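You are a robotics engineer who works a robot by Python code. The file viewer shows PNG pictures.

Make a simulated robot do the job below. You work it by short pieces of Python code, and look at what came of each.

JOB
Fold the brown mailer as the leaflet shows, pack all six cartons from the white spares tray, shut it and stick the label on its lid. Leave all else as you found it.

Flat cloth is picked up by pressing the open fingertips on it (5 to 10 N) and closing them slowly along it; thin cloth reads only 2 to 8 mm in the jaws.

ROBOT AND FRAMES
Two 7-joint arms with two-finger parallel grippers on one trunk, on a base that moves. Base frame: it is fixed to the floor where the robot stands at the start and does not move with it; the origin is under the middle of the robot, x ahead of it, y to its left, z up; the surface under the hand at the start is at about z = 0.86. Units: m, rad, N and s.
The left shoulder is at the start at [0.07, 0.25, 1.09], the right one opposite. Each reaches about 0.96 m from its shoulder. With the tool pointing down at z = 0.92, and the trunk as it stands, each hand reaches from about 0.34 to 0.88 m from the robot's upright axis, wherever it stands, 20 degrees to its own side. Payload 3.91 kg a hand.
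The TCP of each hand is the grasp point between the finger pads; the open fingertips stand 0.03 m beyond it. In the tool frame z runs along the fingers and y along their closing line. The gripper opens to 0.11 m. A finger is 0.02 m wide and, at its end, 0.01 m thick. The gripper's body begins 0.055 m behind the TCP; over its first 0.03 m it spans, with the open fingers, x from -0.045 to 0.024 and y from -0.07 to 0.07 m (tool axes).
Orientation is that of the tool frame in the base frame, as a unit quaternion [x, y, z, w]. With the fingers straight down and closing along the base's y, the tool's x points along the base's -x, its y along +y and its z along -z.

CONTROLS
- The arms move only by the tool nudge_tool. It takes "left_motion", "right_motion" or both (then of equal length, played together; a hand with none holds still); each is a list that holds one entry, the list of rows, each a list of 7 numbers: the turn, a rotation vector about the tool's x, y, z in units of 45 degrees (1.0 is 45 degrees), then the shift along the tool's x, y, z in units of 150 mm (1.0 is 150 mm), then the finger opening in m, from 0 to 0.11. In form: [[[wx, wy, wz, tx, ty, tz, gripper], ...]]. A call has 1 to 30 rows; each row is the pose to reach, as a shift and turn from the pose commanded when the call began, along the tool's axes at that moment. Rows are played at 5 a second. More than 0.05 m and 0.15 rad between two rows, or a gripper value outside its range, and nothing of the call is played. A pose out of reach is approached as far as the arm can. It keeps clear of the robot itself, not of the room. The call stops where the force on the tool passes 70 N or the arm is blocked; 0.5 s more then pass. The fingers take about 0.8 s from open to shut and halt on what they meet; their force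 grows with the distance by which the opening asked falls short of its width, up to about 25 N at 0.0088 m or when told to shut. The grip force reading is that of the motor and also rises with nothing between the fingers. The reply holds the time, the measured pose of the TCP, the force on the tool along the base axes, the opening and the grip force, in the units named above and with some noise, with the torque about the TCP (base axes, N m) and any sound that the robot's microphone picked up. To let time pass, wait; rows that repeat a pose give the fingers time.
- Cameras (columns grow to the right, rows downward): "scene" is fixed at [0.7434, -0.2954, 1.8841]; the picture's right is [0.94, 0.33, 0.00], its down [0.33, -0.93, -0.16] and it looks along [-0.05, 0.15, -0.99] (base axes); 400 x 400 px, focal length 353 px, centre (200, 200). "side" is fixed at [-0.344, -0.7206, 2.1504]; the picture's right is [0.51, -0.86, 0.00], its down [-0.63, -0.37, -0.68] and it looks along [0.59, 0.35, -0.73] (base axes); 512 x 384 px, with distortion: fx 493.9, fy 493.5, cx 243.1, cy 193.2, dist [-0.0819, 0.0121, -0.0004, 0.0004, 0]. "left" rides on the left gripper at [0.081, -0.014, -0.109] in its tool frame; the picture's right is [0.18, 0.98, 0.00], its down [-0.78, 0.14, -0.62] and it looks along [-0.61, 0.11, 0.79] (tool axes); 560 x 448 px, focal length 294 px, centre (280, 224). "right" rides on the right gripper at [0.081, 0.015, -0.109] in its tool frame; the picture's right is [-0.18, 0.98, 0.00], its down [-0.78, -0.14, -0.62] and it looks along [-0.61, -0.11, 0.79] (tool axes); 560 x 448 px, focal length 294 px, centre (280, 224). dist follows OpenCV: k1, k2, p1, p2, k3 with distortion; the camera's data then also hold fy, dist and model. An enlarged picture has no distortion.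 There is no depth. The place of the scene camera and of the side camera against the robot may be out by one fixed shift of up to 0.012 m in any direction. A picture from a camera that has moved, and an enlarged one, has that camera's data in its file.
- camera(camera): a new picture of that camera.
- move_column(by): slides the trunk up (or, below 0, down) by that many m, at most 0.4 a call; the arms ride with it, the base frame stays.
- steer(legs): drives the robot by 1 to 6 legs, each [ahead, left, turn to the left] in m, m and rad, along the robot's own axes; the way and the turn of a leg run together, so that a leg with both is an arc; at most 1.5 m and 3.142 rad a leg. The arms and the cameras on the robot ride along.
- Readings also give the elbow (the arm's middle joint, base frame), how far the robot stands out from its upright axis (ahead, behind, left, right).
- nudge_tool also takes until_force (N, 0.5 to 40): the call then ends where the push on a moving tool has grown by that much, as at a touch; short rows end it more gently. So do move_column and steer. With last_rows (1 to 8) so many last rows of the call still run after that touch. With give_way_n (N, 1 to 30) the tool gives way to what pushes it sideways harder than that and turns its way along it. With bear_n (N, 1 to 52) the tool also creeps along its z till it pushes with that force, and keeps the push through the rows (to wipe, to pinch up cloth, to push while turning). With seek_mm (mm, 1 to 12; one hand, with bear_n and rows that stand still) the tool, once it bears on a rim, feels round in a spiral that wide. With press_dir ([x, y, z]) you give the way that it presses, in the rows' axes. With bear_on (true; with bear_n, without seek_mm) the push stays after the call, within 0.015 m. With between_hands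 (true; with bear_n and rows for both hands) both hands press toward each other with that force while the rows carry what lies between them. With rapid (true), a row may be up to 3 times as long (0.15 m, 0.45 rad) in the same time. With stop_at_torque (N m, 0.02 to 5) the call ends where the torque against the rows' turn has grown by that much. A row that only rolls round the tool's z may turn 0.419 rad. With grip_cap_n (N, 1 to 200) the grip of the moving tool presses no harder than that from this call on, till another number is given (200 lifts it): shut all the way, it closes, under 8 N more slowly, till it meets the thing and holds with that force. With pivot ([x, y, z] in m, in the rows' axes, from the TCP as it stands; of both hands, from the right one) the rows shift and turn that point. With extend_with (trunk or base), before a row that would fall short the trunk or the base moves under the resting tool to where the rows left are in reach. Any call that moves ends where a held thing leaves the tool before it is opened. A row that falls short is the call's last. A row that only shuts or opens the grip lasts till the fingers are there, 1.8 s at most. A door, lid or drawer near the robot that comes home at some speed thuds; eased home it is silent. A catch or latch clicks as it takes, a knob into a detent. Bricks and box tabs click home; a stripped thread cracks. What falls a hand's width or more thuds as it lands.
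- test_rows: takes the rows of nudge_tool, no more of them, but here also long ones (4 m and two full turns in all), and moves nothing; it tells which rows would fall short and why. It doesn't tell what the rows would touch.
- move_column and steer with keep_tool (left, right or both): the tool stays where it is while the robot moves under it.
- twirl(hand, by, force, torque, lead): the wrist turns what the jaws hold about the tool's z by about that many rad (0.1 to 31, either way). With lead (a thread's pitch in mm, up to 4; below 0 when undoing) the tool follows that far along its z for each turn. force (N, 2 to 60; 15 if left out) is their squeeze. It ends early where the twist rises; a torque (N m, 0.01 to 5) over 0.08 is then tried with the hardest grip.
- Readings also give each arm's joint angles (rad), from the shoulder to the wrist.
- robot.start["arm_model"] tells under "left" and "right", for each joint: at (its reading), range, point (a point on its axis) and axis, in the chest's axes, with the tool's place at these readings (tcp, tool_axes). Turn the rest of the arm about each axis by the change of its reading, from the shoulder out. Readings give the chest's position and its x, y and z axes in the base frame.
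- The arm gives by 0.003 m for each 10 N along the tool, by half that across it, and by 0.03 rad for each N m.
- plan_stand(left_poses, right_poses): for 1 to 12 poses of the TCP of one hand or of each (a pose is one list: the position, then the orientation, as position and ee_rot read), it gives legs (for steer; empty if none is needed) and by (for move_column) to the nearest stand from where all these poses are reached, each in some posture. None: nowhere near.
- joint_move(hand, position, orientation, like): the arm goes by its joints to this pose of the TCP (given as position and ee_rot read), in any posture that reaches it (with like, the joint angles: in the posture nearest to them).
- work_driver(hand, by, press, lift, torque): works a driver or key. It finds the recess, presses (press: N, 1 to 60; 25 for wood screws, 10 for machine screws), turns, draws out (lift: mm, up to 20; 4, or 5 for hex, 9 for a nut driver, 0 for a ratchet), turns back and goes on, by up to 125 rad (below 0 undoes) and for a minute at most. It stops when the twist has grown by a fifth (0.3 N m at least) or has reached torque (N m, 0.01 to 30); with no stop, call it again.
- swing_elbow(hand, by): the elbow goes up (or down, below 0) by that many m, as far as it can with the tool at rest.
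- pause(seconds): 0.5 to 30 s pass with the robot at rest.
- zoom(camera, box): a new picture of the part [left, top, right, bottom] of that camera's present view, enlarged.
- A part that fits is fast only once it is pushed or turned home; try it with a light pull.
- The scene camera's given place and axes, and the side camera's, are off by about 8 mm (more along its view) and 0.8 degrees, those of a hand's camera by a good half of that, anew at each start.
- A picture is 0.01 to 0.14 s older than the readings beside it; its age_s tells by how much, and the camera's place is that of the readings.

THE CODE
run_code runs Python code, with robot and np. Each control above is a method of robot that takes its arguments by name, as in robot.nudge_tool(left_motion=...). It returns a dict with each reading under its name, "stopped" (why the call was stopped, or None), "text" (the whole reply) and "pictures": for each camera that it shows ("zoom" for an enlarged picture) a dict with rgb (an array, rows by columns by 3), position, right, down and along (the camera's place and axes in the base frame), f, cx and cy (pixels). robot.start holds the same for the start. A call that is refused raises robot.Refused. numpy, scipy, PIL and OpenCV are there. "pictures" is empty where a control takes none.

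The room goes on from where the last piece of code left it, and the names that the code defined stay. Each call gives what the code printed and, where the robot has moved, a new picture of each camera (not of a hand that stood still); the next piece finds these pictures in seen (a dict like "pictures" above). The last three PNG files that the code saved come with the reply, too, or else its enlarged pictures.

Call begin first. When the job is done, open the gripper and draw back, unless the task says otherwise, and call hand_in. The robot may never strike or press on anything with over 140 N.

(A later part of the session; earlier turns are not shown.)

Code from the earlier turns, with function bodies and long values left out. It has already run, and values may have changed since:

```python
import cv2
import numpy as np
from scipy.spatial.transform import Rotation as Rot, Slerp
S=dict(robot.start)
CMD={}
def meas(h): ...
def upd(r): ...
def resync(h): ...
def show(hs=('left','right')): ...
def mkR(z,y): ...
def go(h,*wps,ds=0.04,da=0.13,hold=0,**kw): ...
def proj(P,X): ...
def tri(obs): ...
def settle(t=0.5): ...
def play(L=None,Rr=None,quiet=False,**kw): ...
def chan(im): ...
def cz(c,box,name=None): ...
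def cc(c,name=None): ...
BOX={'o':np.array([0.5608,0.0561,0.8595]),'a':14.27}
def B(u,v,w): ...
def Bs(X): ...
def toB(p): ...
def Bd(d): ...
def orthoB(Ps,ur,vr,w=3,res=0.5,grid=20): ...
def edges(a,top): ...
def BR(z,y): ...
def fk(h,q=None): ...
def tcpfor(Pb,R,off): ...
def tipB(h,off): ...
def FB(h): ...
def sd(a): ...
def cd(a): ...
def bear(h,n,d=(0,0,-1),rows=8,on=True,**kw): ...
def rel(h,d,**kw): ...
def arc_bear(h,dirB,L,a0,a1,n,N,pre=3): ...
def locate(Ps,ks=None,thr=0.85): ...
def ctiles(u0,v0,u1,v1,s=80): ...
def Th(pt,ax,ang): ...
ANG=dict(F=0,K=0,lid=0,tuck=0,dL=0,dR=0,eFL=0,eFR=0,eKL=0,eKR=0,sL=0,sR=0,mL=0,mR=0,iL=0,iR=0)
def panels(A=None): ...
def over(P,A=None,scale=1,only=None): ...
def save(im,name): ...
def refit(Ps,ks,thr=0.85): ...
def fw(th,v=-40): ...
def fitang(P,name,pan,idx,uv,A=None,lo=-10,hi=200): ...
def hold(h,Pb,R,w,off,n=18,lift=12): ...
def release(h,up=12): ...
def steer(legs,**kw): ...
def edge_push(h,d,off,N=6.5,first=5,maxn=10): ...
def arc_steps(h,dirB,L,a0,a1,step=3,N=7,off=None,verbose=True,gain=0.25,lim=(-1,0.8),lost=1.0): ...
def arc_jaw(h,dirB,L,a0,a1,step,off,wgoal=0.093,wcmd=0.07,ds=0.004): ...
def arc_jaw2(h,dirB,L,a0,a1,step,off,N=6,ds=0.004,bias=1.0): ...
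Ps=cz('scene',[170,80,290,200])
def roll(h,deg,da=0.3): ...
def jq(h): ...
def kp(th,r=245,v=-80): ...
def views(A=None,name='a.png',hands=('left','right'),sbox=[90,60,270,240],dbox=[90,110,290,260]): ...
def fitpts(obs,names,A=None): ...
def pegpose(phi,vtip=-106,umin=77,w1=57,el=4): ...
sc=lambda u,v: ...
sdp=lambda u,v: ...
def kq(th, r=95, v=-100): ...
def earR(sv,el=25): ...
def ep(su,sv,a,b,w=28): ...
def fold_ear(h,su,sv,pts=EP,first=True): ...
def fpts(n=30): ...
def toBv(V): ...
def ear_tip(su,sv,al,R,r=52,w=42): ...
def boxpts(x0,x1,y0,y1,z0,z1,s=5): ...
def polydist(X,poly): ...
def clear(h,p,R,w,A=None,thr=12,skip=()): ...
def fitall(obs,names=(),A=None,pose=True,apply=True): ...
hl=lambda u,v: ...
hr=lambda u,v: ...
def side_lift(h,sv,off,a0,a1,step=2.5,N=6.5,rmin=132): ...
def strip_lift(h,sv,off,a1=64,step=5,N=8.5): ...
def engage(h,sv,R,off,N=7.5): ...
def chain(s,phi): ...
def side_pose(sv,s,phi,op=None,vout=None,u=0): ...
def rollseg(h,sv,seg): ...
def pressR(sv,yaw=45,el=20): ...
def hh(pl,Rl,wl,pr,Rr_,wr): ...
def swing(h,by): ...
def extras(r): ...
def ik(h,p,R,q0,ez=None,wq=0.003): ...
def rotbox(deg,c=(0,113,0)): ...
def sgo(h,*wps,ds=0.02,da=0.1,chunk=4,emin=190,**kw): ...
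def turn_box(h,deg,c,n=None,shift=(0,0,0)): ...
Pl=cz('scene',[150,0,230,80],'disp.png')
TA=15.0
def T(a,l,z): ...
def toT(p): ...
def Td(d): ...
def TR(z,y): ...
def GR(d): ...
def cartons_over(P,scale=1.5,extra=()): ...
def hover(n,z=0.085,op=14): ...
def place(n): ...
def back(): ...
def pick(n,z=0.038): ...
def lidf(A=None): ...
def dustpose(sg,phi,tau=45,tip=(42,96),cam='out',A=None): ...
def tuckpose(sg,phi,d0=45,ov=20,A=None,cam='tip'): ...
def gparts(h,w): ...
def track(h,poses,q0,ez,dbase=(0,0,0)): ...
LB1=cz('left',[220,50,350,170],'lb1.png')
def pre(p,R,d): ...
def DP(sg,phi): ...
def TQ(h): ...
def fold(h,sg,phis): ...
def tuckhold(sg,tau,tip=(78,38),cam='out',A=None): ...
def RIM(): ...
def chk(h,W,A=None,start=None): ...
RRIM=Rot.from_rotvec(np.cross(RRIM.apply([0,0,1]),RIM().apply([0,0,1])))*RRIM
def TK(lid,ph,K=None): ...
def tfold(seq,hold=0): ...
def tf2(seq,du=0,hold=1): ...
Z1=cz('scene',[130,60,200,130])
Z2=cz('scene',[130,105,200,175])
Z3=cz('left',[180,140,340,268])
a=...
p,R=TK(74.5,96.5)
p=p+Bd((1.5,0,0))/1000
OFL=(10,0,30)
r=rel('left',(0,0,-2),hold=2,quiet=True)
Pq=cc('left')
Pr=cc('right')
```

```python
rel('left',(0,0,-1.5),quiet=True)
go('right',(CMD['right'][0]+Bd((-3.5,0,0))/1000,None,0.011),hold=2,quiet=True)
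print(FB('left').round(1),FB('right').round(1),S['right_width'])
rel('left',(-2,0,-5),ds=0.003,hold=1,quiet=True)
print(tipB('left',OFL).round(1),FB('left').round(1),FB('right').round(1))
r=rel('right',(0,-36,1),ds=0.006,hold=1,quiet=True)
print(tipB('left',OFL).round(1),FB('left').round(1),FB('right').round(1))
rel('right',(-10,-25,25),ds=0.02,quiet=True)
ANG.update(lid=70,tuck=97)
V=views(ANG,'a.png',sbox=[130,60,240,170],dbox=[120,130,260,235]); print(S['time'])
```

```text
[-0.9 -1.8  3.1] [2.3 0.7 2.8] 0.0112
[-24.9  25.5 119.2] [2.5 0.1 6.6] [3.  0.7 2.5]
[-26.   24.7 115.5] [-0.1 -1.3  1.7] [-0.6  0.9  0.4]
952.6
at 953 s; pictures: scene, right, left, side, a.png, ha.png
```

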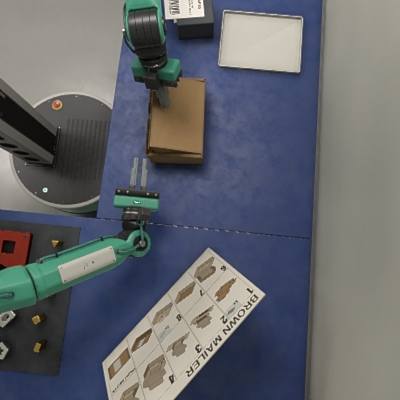

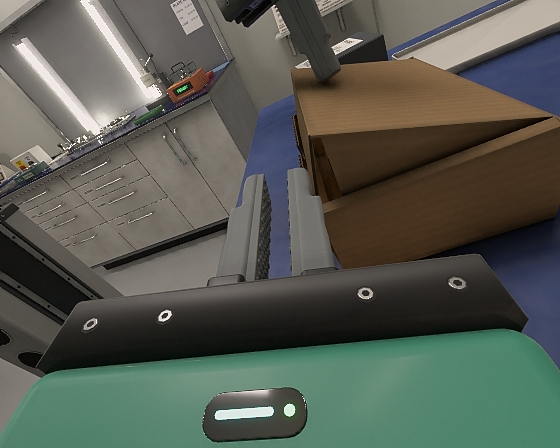

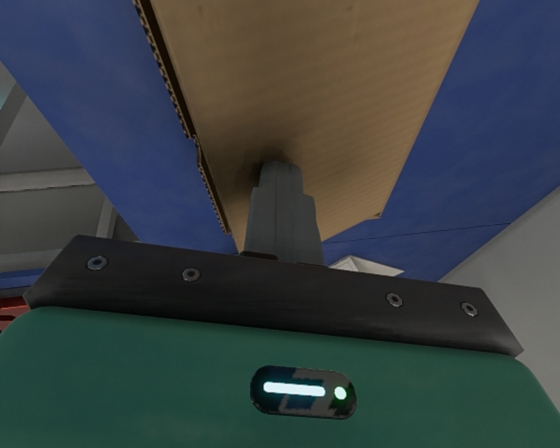

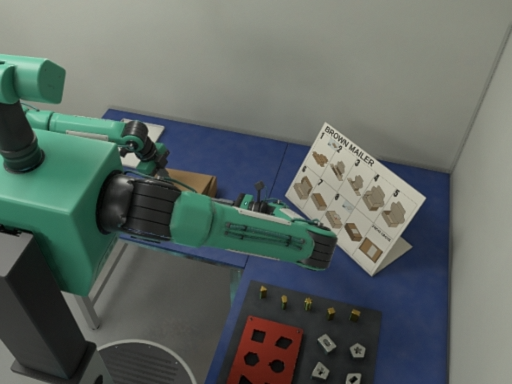

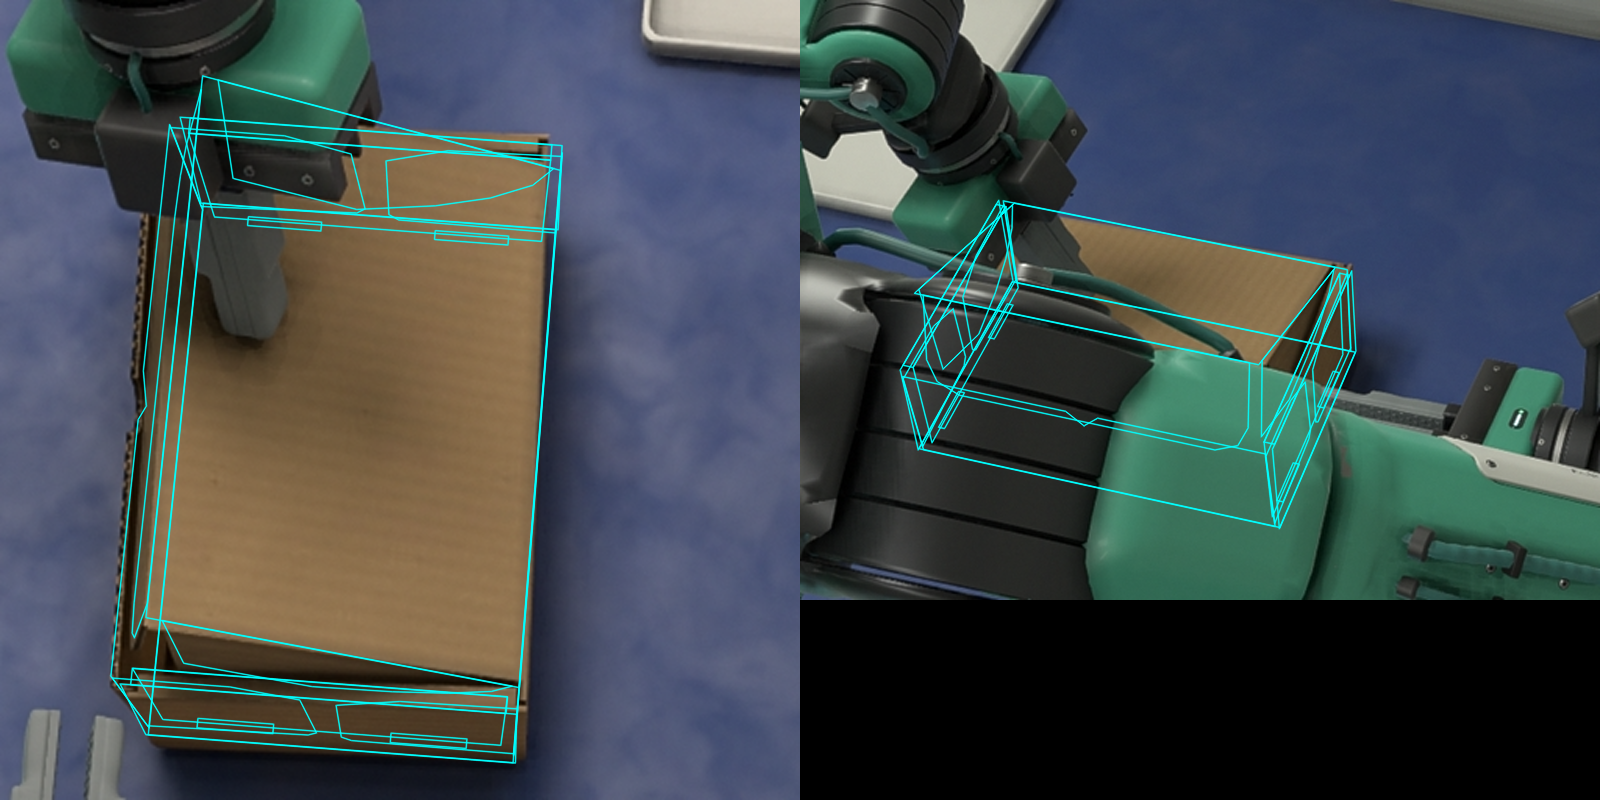

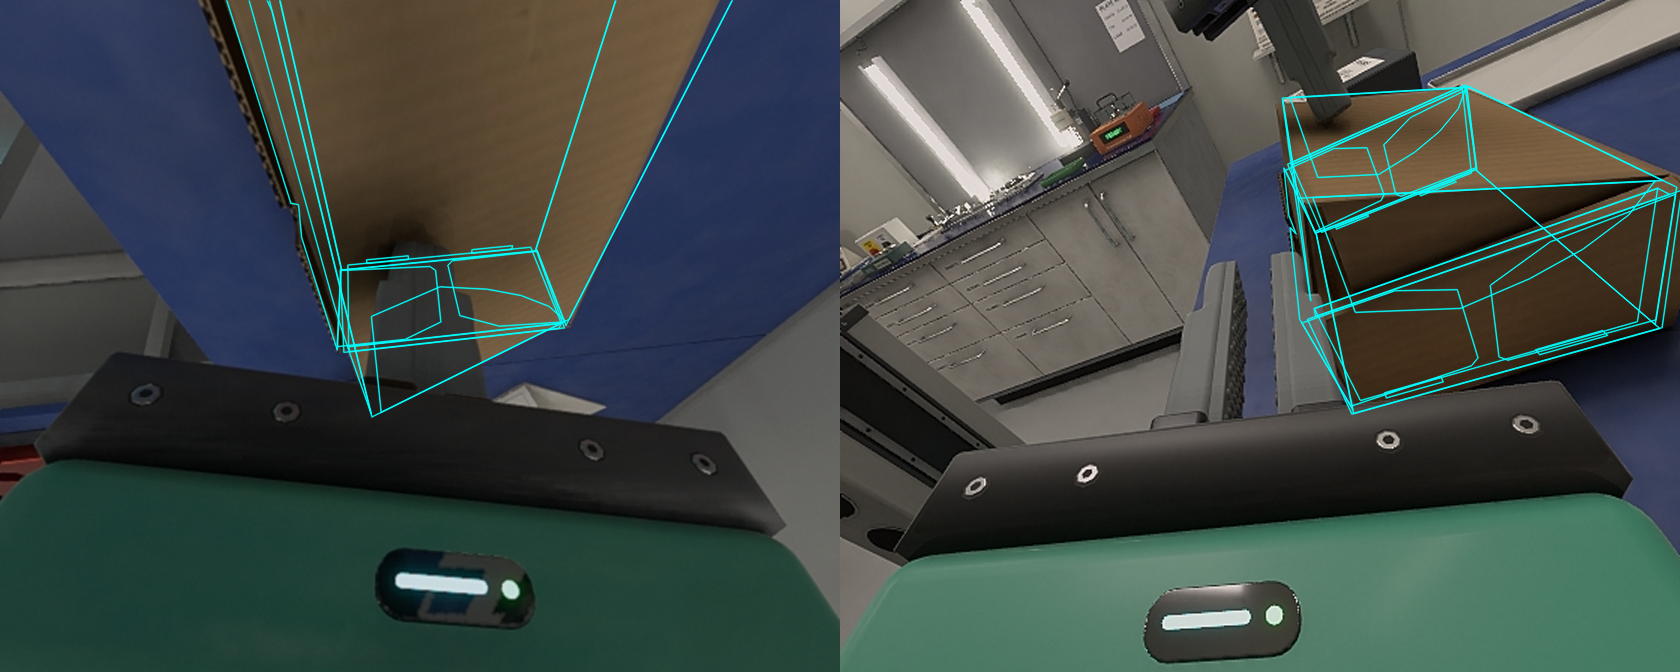

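```python
for d in [(-3,0,-10),(-2,0,-10),(-1.2,0,-9),(-0.5,0,-5),(0,0,-3),(0,0,-2.5),(0,0,-2),(0,0,-2),(0,0,-2)]:
    r=rel('left',d,ds=0.004,hold=1,quiet=True); f=FB('left')
    print(d,[l for l in extras(r) if not l.startswith('stops so')],tipB('left',OFL).round(1),f.round(1))
    if f[2]>9: break
ANG.update(lid=91,tuck=90)
V=views(ANG,'a.png',sbox=[130,60,240,170],dbox=[120,130,260,235]); print(S['time'])
```

```text
(-3, 0, -10) [] [-30.9  24.8 107.2] [ 0.3 -2.   2.2]
(-2, 0, -10) [] [-31.6  26.1  96.8] [-0.6 -0.7  1.9]
(-1.2, 0, -9) [] [-33.9  24.3  88.2] [-1.1  0.6  1.4]
(-0.5, 0, -5) [] [-33.8  25.6  83.9] [-0.1 -0.6  1.6]
(0, 0, -3) [] [-34.   25.4  80.4] [-1.1 -0.   1.9]
(0, 0, -2.5) [] [-34.3  25.6  76.5] [-1.1  0.1  1.1]
(0, 0, -2) [] [-33.4  25.2  74.5] [-1.5  0.4  0.9]
(0, 0, -2) [] [-33.5  24.2  72.7] [1.1 0.6 0.8]
(0, 0, -2) [] [-34.3  24.5  72.7] [ 0.3 -1.   3.8]
958.7
at 959 s; pictures: scene, left, side, a.png, ha.png
```

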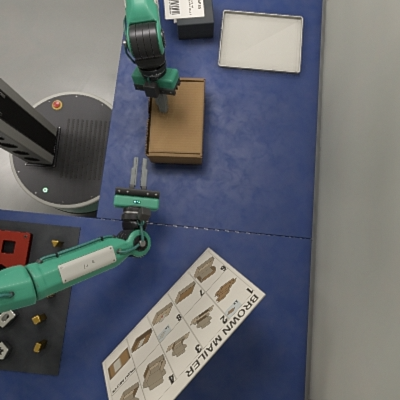

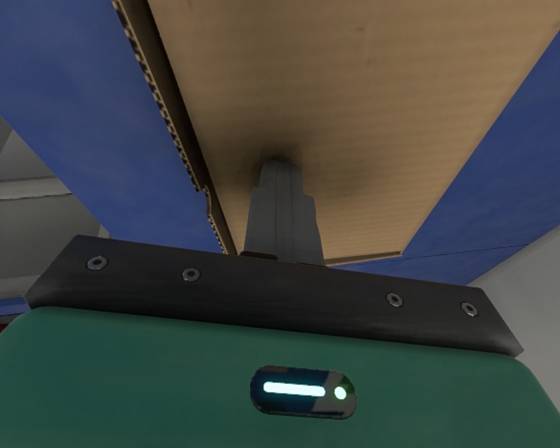

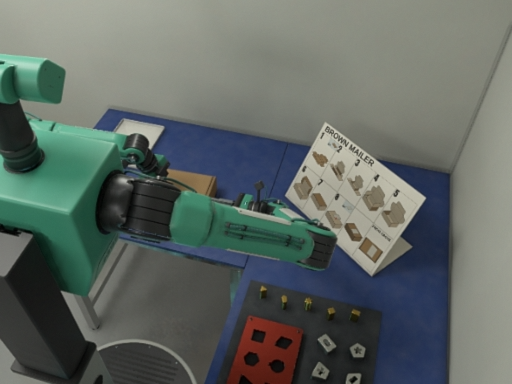

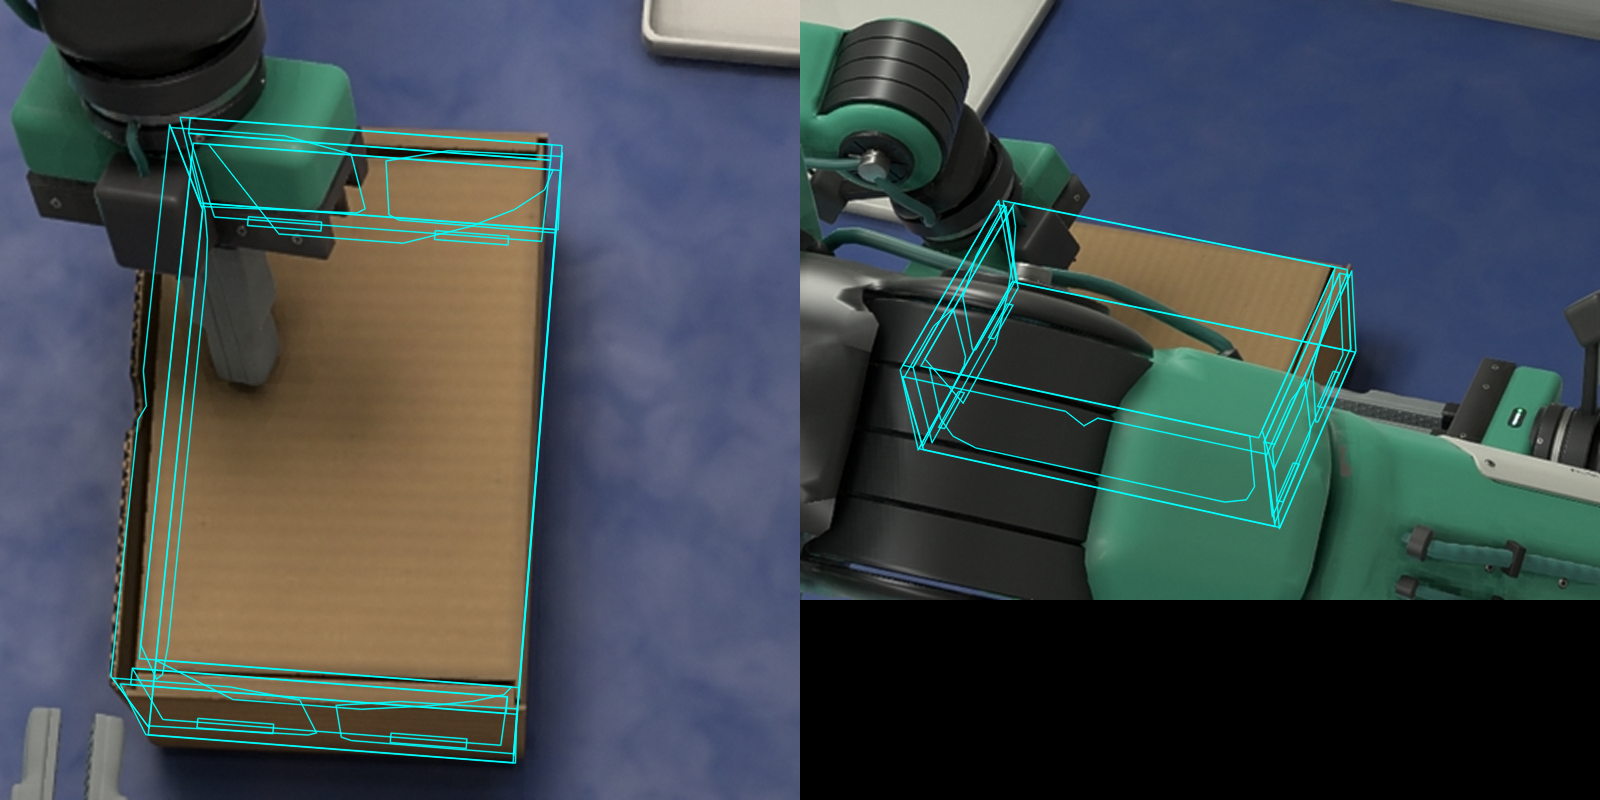

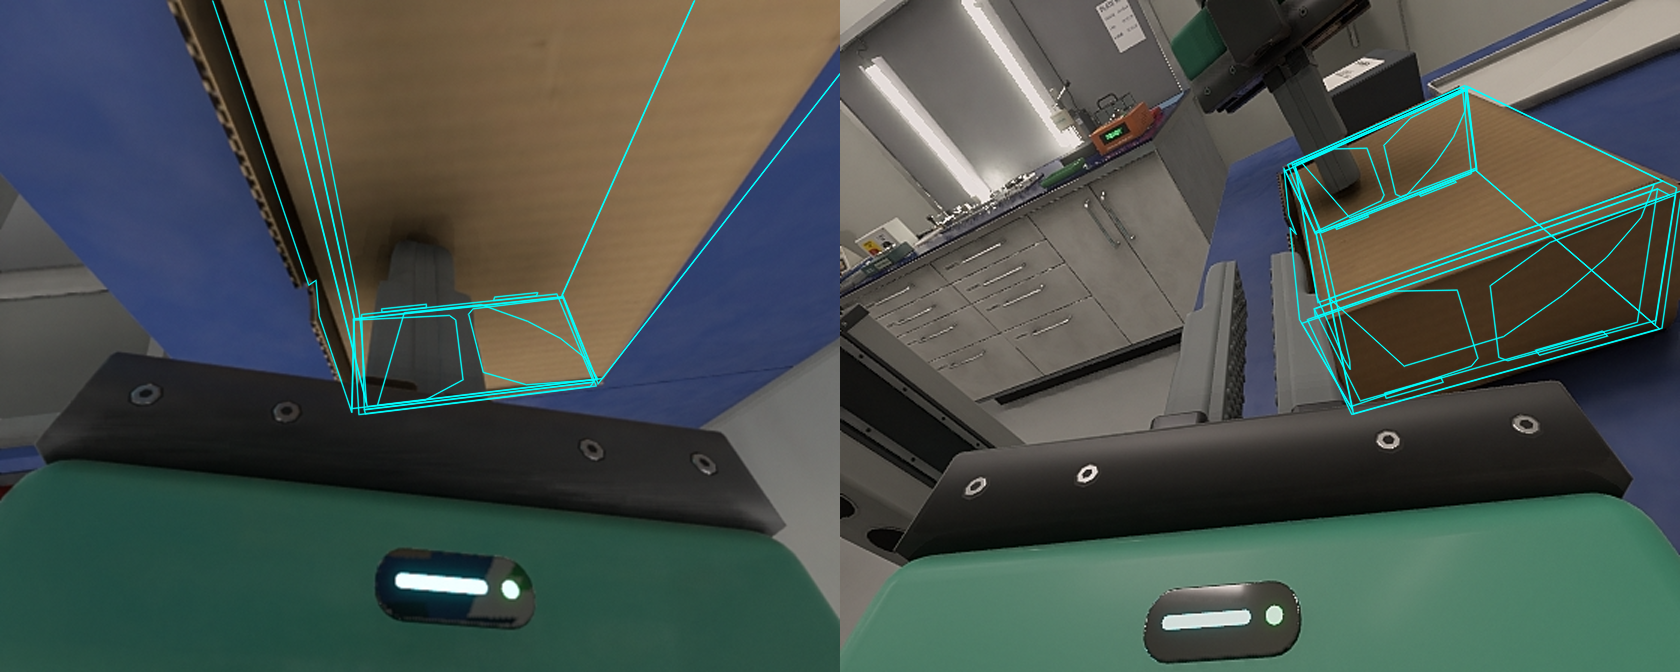

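```python
r=rel('left',(0,0,-1.5),hold=2,quiet=True); print(extras(r),tipB('left',OFL).round(1),FB('left').round(1))
r=robot.pause(seconds=8); upd(r); print(extras(r),FB('left').round(1))
for i in range(4):
    r=rel('left',(0,0,2.5),hold=2,quiet=True); print(tipB('left',OFL).round(1),FB('left').round(1))
rel('left',(0,15,50),ds=0.015,hold=2,quiet=True)
r=robot.pause(seconds=3); upd(r); print(extras(r))
V=views(ANG,'a.png',sbox=[130,60,240,170],dbox=[120,130,260,235]); print(S['time'])
```

```text
['stops so far: 1'] [-34.3  24.5  72.4] [0.3 0.7 7. ]
['stops so far: 1'] [0.1 1.1 6.8]
[-34.3  24.5  72.7] [-1.6  0.7  3.1]
[-32.2  24.2  73.2] [-0.6 -0.8 -0.2]
[-32.7  25.6  75.6] [ 0.2 -0.5  0. ]
[-33.   23.6  78.1] [-0.8  0.  -0.3]
['stops so far: 1']
974.8
at 975 s; pictures: scene, left, side, a.png, ha.png
```

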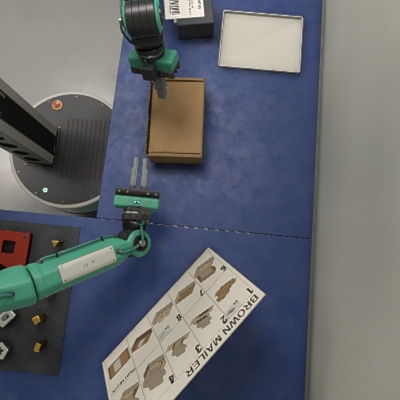

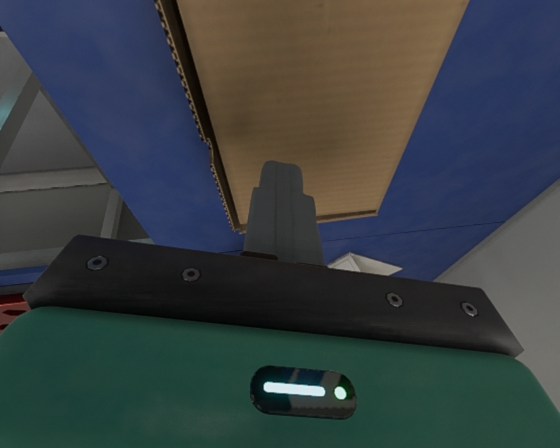

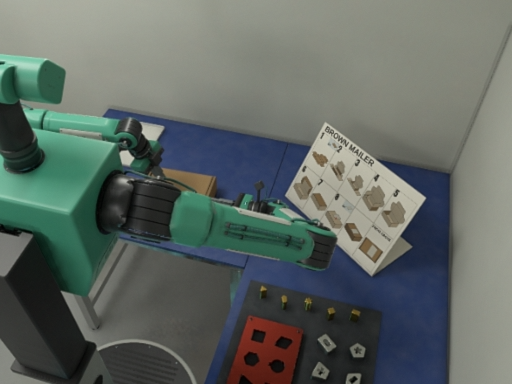

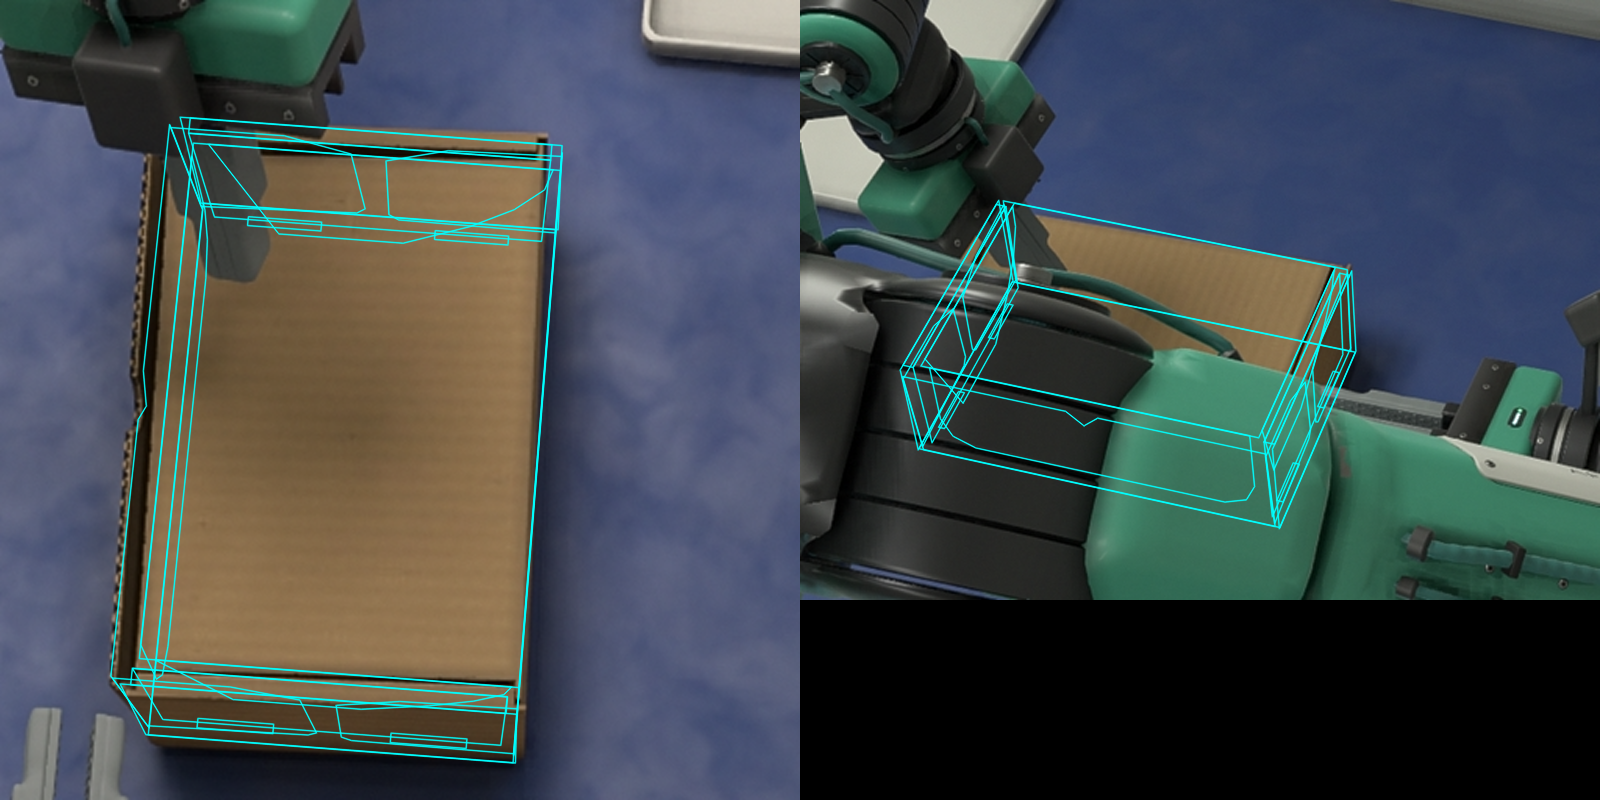

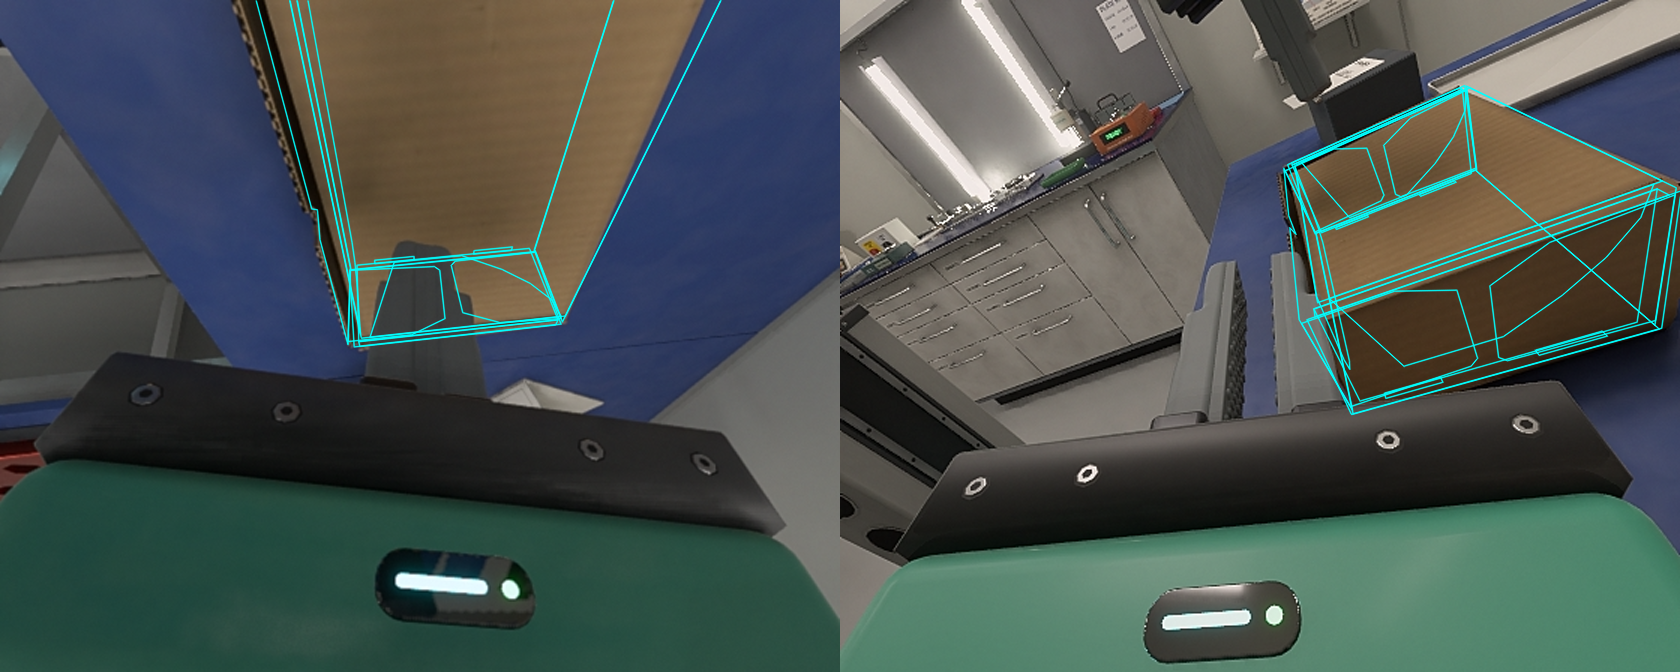

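```python
LB2=cz('right',[290,20,400,108],'lb2.png')
save(cv2.resize(np.clip(LB2['rgb']*1.5,0,255).astype(np.uint8),None,fx=1.6,fy=1.6,interpolation=cv2.INTER_CUBIC),'lb2.png')
BOX['o']=B(-2,0,0); BOX['a']+=2.3
ANG.update(F=84,K=90,lid=91,tuck=86,dL=92,dR=92)
Ps=cz('scene',[130,60,240,170]); save(over(Ps,ANG,2),'a.png')
# label corners from left-hand picture LB1 and scene picture Pl
for p,q in [((169,59),(79,96)),((175,359),(272,82))]:
    print(toT(tri([(LB1,*p),(Pl,*q)])).round(4))
```

```text
Traceback (most recent call last):
  File "code144", line 1, in <module>
    LB2=cz('right',[290,20,400,108],'lb2.png')
  File "code11", line 11, in cz
    def cz(c,box,name=None): return calib(zs(c,box,name),c)
                                          ~~^^^^^^^^^^^^
  File "code2", line 5, in zs
    if name: sv(p,name)
             ~~^^^^^^^^
TypeError: 'list' object is not callable
at 975 s; pictures: 1252_zoom.png
```

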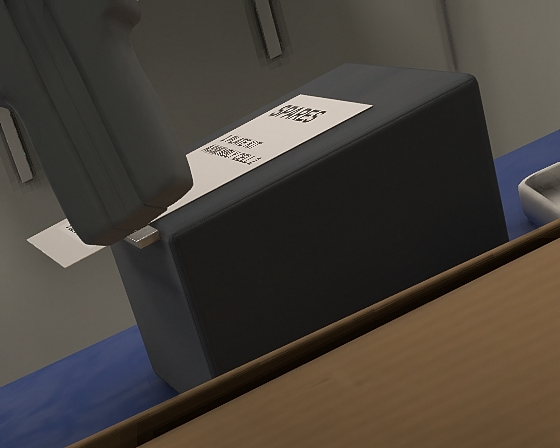

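```python
def sv(p,name): save(np.ascontiguousarray(p['rgb']),name)
LB2=cz('right',[290,20,400,108])
BOX['o']=B(-2,0,0); BOX['a']+=2.3
ANG.update(F=84,K=90,lid=91,tuck=86,dL=92,dR=92)
Ps=cz('scene',[130,60,240,170]); save(over(Ps,ANG,2),'a.png')
LC={}
for n,obs in dict(nr=[(LB1,169,59),(Pl,79,96),(LB2,65,268)],fr=[(LB1,175,359),(Pl,272,82),(LB2,373,105)],nl=[(LB1,378,66),(LB2,26,239)],fl=[(LB1,354,364),(LB2,302,95)],
                  bar_r=[(LB1,140,130),(Pl,121,112),(LB2,141,241)]).items():
    X=tri(obs); LC[n]=X; print(n,(toT(X)*1000).round(1),[np.round(proj(P,X)[0]-(u,v),1).tolist() for P,u,v in obs])
```

```text
nr [494.8 215.1  76.9] [[0.5, -0.8], [1.7, 0.9], [-2.4, -0.0]]
fr [607.5 232.8  77.7] [[-0.0, -0.7], [2.3, 0.8], [-3.6, 0.6]]
nl [483.4 290.   77.2] [[-0.1, 0.6], [-0.4, 0.5]]
fl [596.9 308.5  76.6] [[-0.3, 1.5], [-1.2, 1.5]]
bar_r [520.9 207.5  75.8] [[0.3, -0.4], [2.9, 1.1], [-4.8, 0.8]]
at 975 s; pictures: a.png
```

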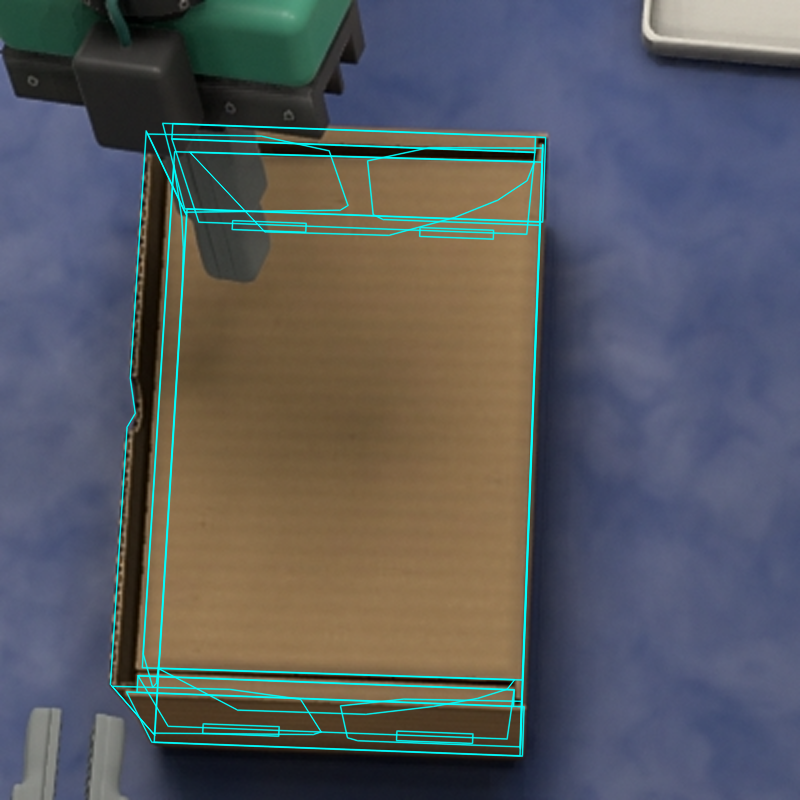

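```python
LN=(LC['nr']+LC['nl'])/2; LF=(LC['fr']+LC['fl'])/2
e1=LF-LN; e1[2]=0; LLEN=np.linalg.norm(e1); e1/=LLEN; e3=np.array([0,0,1.]); e2=np.cross(e3,e1); LN[2]=0.8595+0.0771
print(LLEN,np.degrees(np.arctan2(e1[1],e1[0]))-TA)
def labgrip(yaw,tilt,depth,side):
    h=e1*cd(yaw)-e2*sd(yaw); z=h*cd(tilt)-e3*sd(tilt); x=np.cross(h,e3)   # camera on the right of the heading
    R=mkR(z,np.cross(z,x)); tip=LN+e1*depth/1000+e2*side/1000
    return tip-R.apply([0,0,0.03]),R
def onlid(p,R,du=0,dw=12,pitch=0):
    # move label frame (near edge middle) to the lid
    dR=Rot.from_rotvec(Bd((0,1,0))*np.radians(pitch))*Rot.from_euler('z',BOX['a']-np.degrees(np.arctan2(e1[1],e1[0])),degrees=True)
    o=B(2-57+du,0,74+dw); return o+dR.apply(p-LN),dR*R
for db in (0,-0.08):
  for yaw,side in ((0,0),(25,8),(45,20)):
    p,R=labgrip(yaw,8,15,side)
    for ez in (1.16,1.26):
        print(db,yaw,ez)
        track('left',[('disp',(p,R)),('box',onlid(p,R))],[0.8,0.8,-1.5,1.8,1.2,1.0,1.5],ez,(db,0,0))
```

```text
0.11457019416575424 9.084762624979614
0 0 1.16
   disp [ 0.63  0.83 -1.76  1.9   2.26  1.5   0.5 ] err 0.0 0.0 elbow [0.23 0.53 0.3 ]
   box [ 0.98 -0.04 -2.16  1.53  2.8   1.84  0.56] err 0.0 0.0 elbow [0.39 0.22 0.3 ]
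0 0 1.26
   disp [ 1.21  0.52 -2.57  1.9   2.7   1.86  0.95] err 0.1 0.1 elbow [0.39 0.44 0.39]
   box [ 1.03 -0.07 -2.23  1.54  2.86  1.85  0.62] err 0.4 0.9 elbow [0.4  0.21 0.32]
0 25 1.16
   disp [ 0.12  0.99 -1.09  1.88  1.78  0.73  0.61] err 0.0 0.0 elbow [0.1  0.57 0.3 ]
   box [ 0.97  0.23 -2.12  1.7   2.44  1.39  0.47] err 0.0 0.0 elbow [0.38 0.32 0.3 ]
0 25 1.26
   disp [ 1.1   0.88 -2.38  1.88  2.07  1.31  0.86] err 0.0 0.0 elbow [0.29 0.55 0.4 ]
   box [ 1.28 -0.07 -2.56  1.7   2.79  1.63  0.87] err 0.0 0.0 elbow [0.44 0.21 0.4 ]
0 45 1.16
   disp [-0.07  0.99 -0.71  1.76  0.7   0.37  1.59] err 0.0 0.0 elbow [0.06 0.57 0.3 ]
   box [ 0.33  0.46 -1.2   1.75 -0.91 -0.37  3.  ] err 0.8 2.5 elbow [0.19 0.41 0.19]
0 45 1.26
   disp [ 0.88  1.1  -2.    1.76  1.46  0.83  1.17] err 0.0 0.0 elbow [0.21 0.6  0.4 ]
   box [ 1.27  0.17 -2.51  1.73  2.34  1.26  0.84] err 0.0 0.0 elbow [0.44 0.31 0.4 ]
-0.08 0 1.16
   disp [ 0.69  0.77 -1.67  1.76  2.34  1.35  0.49] err 0.0 0.0 elbow [0.17 0.51 0.3 ]
   box [ 0.98 -0.   -2.04  1.38  2.76  1.63  0.51] err 0.0 0.0 elbow [0.31 0.23 0.3 ]
-0.08 0 1.26
   disp [ 1.23  0.55 -2.44  1.76  2.71  1.65  0.91] err 0.0 0.0 elbow [0.3  0.45 0.4 ]
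   box [ 1.06 -0.05 -2.16  1.39  2.86  1.65  0.6 ] err 0.4 0.8 elbow [0.33 0.22 0.33]
-0.08 25 1.16
   disp [ 0.39  0.93 -1.24  1.73  1.88  0.68  0.65] err 0.0 0.0 elbow [0.08 0.56 0.3 ]
   box [ 0.96  0.25 -1.97  1.55  2.42  1.17  0.47] err 0.0 0.0 elbow [0.3  0.33 0.3 ]
-0.08 25 1.26
   disp [ 1.12  0.85 -2.26  1.73  2.12  1.14  0.91] err 0.0 0.0 elbow [0.22 0.54 0.4 ]
   box [ 1.28  0.01 -2.46  1.55  2.73  1.4   0.84] err 0.0 0.0 elbow [0.36 0.24 0.4 ]
-0.08 45 1.16
   disp [ 0.26  0.96 -0.97  1.6   0.78  0.37  1.65] err 0.0 0.0 elbow [0.05 0.57 0.3 ]
   box [ 0.91  0.43 -1.84  1.55  2.07  0.69  0.61] err 0.0 0.0 elbow [0.27 0.4  0.3 ]
-0.08 45 1.26
   disp [ 1.01  0.99 -2.05  1.6   1.49  0.79  1.3 ] err 0.0 0.0 elbow [0.18 0.57 0.4 ]
   box [ 1.27  0.22 -2.4   1.55  2.27  1.04  0.92] err 0.0 0.0 elbow [0.35 0.32 0.4 ]
at 975 s; pictures: none, as the robot has not moved
```

```python
RP=BR((0.1,0.25,-0.96),(1,0,0.1))
print(sgo('right',(B(-60,-190,190),Rot.from_rotvec((RP*CMD['right'][1].inv()).as_rotvec()*0.4)*CMD['right'][1],0.0),(B(60,-170,200),RP,0.0),ds=0.035,da=0.13))
print(sgo('left',(B(-30,80,230),),(T(0.60,0.22,0.36),),ds=0.04))
steer([[-0.08,0,0]])
def labgrip(yaw,tilt,depth,side):
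    h=e1*cd(yaw)-e2*sd(yaw); z=h*cd(tilt)-e3*sd(tilt); x=np.cross(e3,h)   # camera on the left of the heading
    R=mkR(z,np.cross(z,x)); tip=LN+e1*depth/1000+e2*side/1000
    return tip-R.apply([0,0,0.03]),R
pG,RG=labgrip(15,8,16,3)
pF=T(0.50,0.25,0.33); RF=labgrip(15,25,16,3)[1]
q,e,ea,el=ik('left',pF,RF,[0.9,0.8,-1.6,1.8,-0.8,-1.1,0.6],ez=1.27); print(q.round(2),e,ea,el)
for ez in (1.14,1.24): track('left',[('disp',(pG,RG)),('box',onlid(pG,RG,pitch=6))],q,ez)
jq('left'); jq('right')
```

```text
True
True
None [-0.0813, -0.0241, 0.263] [0.674, 0.29, 0.631, 0.619]
[ 0.9   1.08 -1.2   2.27  0.14 -1.09 -0.27] 0.0007297483384162961 0.0015463419881324974 [-373.1594  688.7067  410.5501]
   disp [ 0.37  0.87 -1.24  1.76 -1.08 -0.87  0.46] err 0.0 0.0 elbow [0.09 0.54 0.28]
   box [ 0.9   0.2  -1.86  1.55 -0.55 -1.29  0.34] err 0.0 0.0 elbow [0.29 0.31 0.28]
   disp [ 1.06  0.8  -2.19  1.76 -0.85 -1.29  0.78] err 0.0 0.0 elbow [0.23 0.53 0.38]
   box [ 1.22  0.02 -2.3   1.55 -0.24 -1.44  0.71] err 0.0 0.0 elbow [0.36 0.24 0.38]
left q [1.408, 0.902, -1.323, 1.801, -1.52, 1.36, 2.231] elbow,wrist [[-280.0, 644.0, 494.0], [-41.0, 365.0, 544.0]]
right q [1.464, 0.857, -1.801, 1.648, -1.545, 1.025, -0.845] elbow,wrist [[-303.0, -448.0, 498.0], [-39.0, -214.0, 385.0]]
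at 985 s; pictures: scene, right, left, side
```

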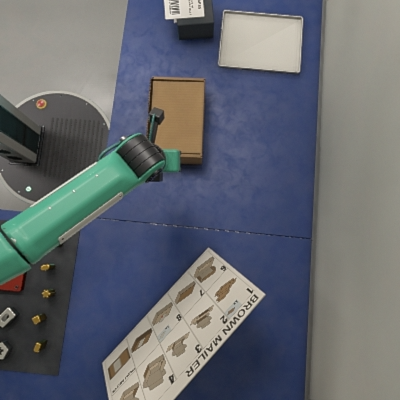

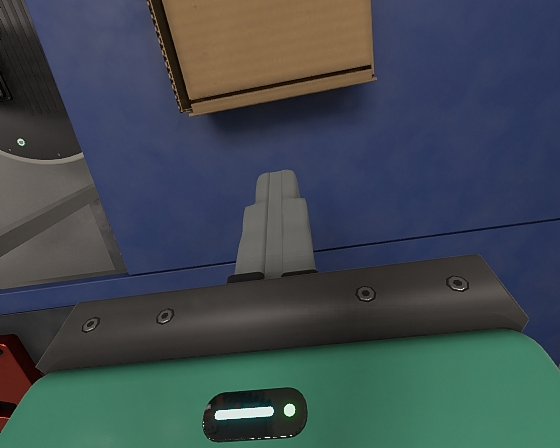

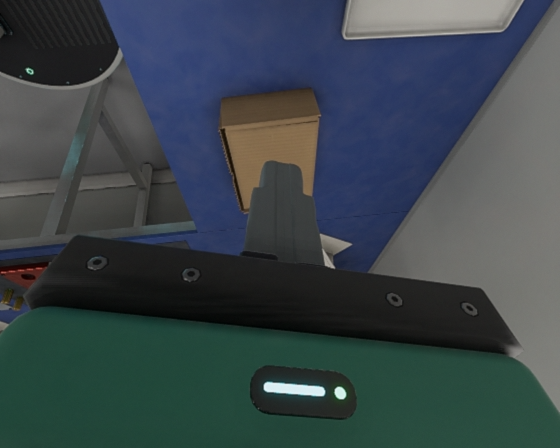

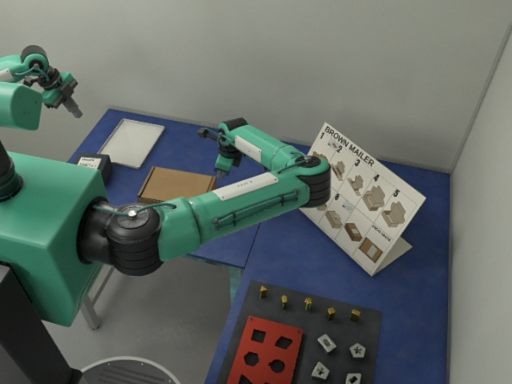

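```python
r=robot.joint_move(hand='left',position=[float(x) for x in pF],orientation=[float(x) for x in RF.as_quat()],like=[float(x) for x in q]); upd(r); print(extras(r)); settle(); resync('left'); jq('left')
p1=pre(pG,RG,45)
print(sgo('left',(p1+np.array([0,0,0.10]),RG,0.024),ds=0.03)); jq('left')
print(sgo('left',(p1+np.array([0,0,0.015]),RG,0.024),ds=0.02)); go('left',(p1,),hold=2,quiet=True); jq('left'); show(['left'])
def labover(P,scale=1.5,X=None):
    im=cv2.resize(np.ascontiguousarray(P['rgb']),None,fx=scale,fy=scale,interpolation=cv2.INTER_CUBIC)
    X=np.array([LC[k] for k in('nr','fr','fl','nl')]) if X is None else X
    q=(proj(P,X)-0.5/scale)*scale; cv2.polylines(im,[(q*16).astype(np.int32)],True,(0,255,255),1,cv2.LINE_AA,4); return im
Pq=cz('left',[140,20,420,244]); save(labover(Pq),'q.png')
Z=cz('side',[50,110,150,185],'s.png')
```

```text
['stops so far: 1']
left q [0.909, 1.082, -1.194, 2.285, 0.14, -1.096, -0.271] elbow,wrist [[-374.0, 690.0, 410.0], [-214.0, 356.0, 413.0]]
True
left q [0.419, 1.082, -1.264, 2.15, -0.873, -0.997, 0.271] elbow,wrist [[-451.0, 692.0, 347.0], [-299.0, 379.0, 220.0]]
True
left q [0.339, 0.948, -1.3, 1.887, -1.093, -0.965, 0.457] elbow,wrist [[-453.0, 662.0, 300.0], [-298.0, 377.0, 120.0]]
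left p [0.3453 0.3673 0.9492] z [ 0.977  0.156 -0.147] y [0.146 0.018 0.989] F [-0.2, 0.3, 0.6] w 0.0238 g 0.1 err [-1.8 -0.8  2.2] aerr 0.5
at 994 s; pictures: scene, left, side, q.png, s.png
```

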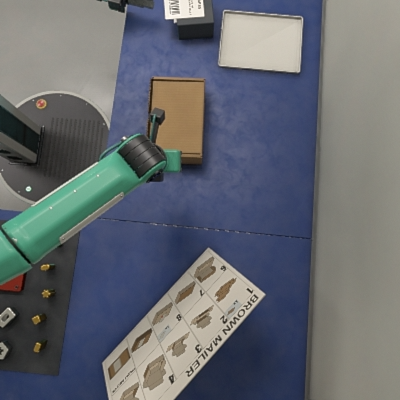

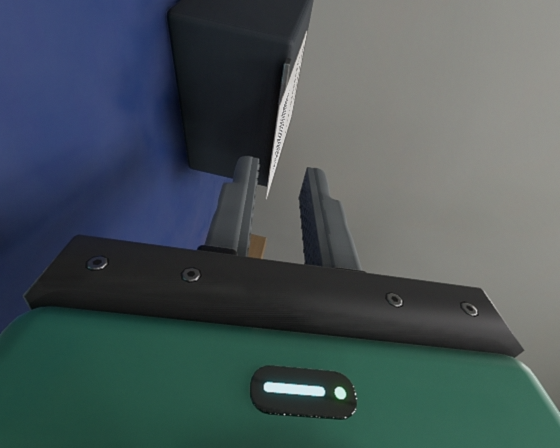

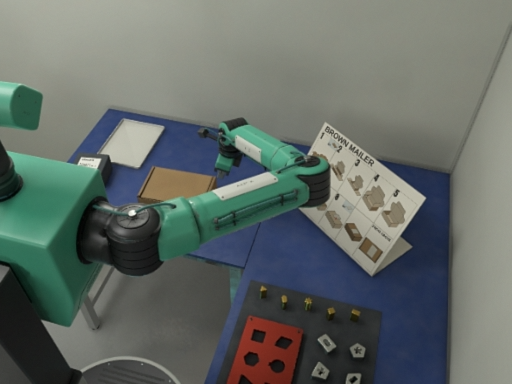

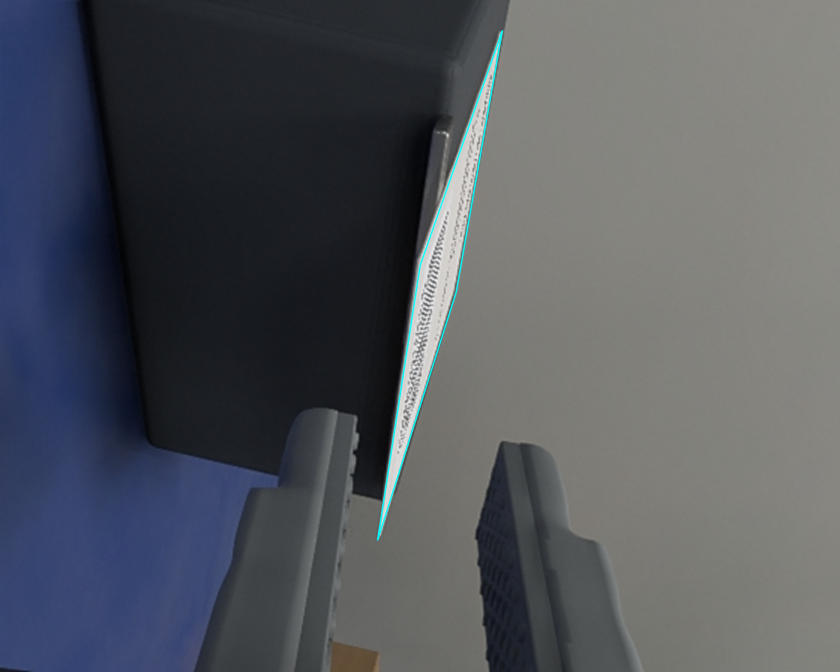

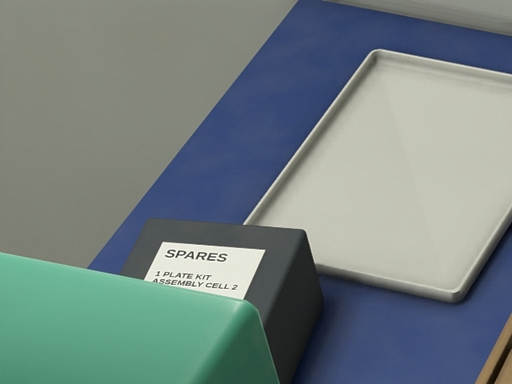

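```python
pG,RG=labgrip(15,6,16,3)
go('left',(pre(pG,RG,22),RG,0.024),ds=0.015,hold=2,quiet=True)
e=pre(pG,RG,22)-meas('left')[0]; print(e*1000)
r=go('left',(pG+0.7*e,RG,0.024),ds=0.005,until_force=3,quiet=True); go('left',(None,None,None),hold=1,quiet=True)
def ltip():
    p,R=meas('left'); d=p+R.apply([0,0,0.03])-LN; return (np.array([d@e1,d@e2,d@e3])*1000).round(1)
print(bool(r['stopped']),ltip(),S['left_wrist_force'])
Pq=cz('left',[190,70,370,214]); save(labover(Pq),'q.png')
```

```text
[ 1.4675 -0.2694 -0.3645]
False [14.4  2.9  0.4] [-0.2, -0.4, 0.0]
at 998 s; pictures: scene, left, side, q.png
```

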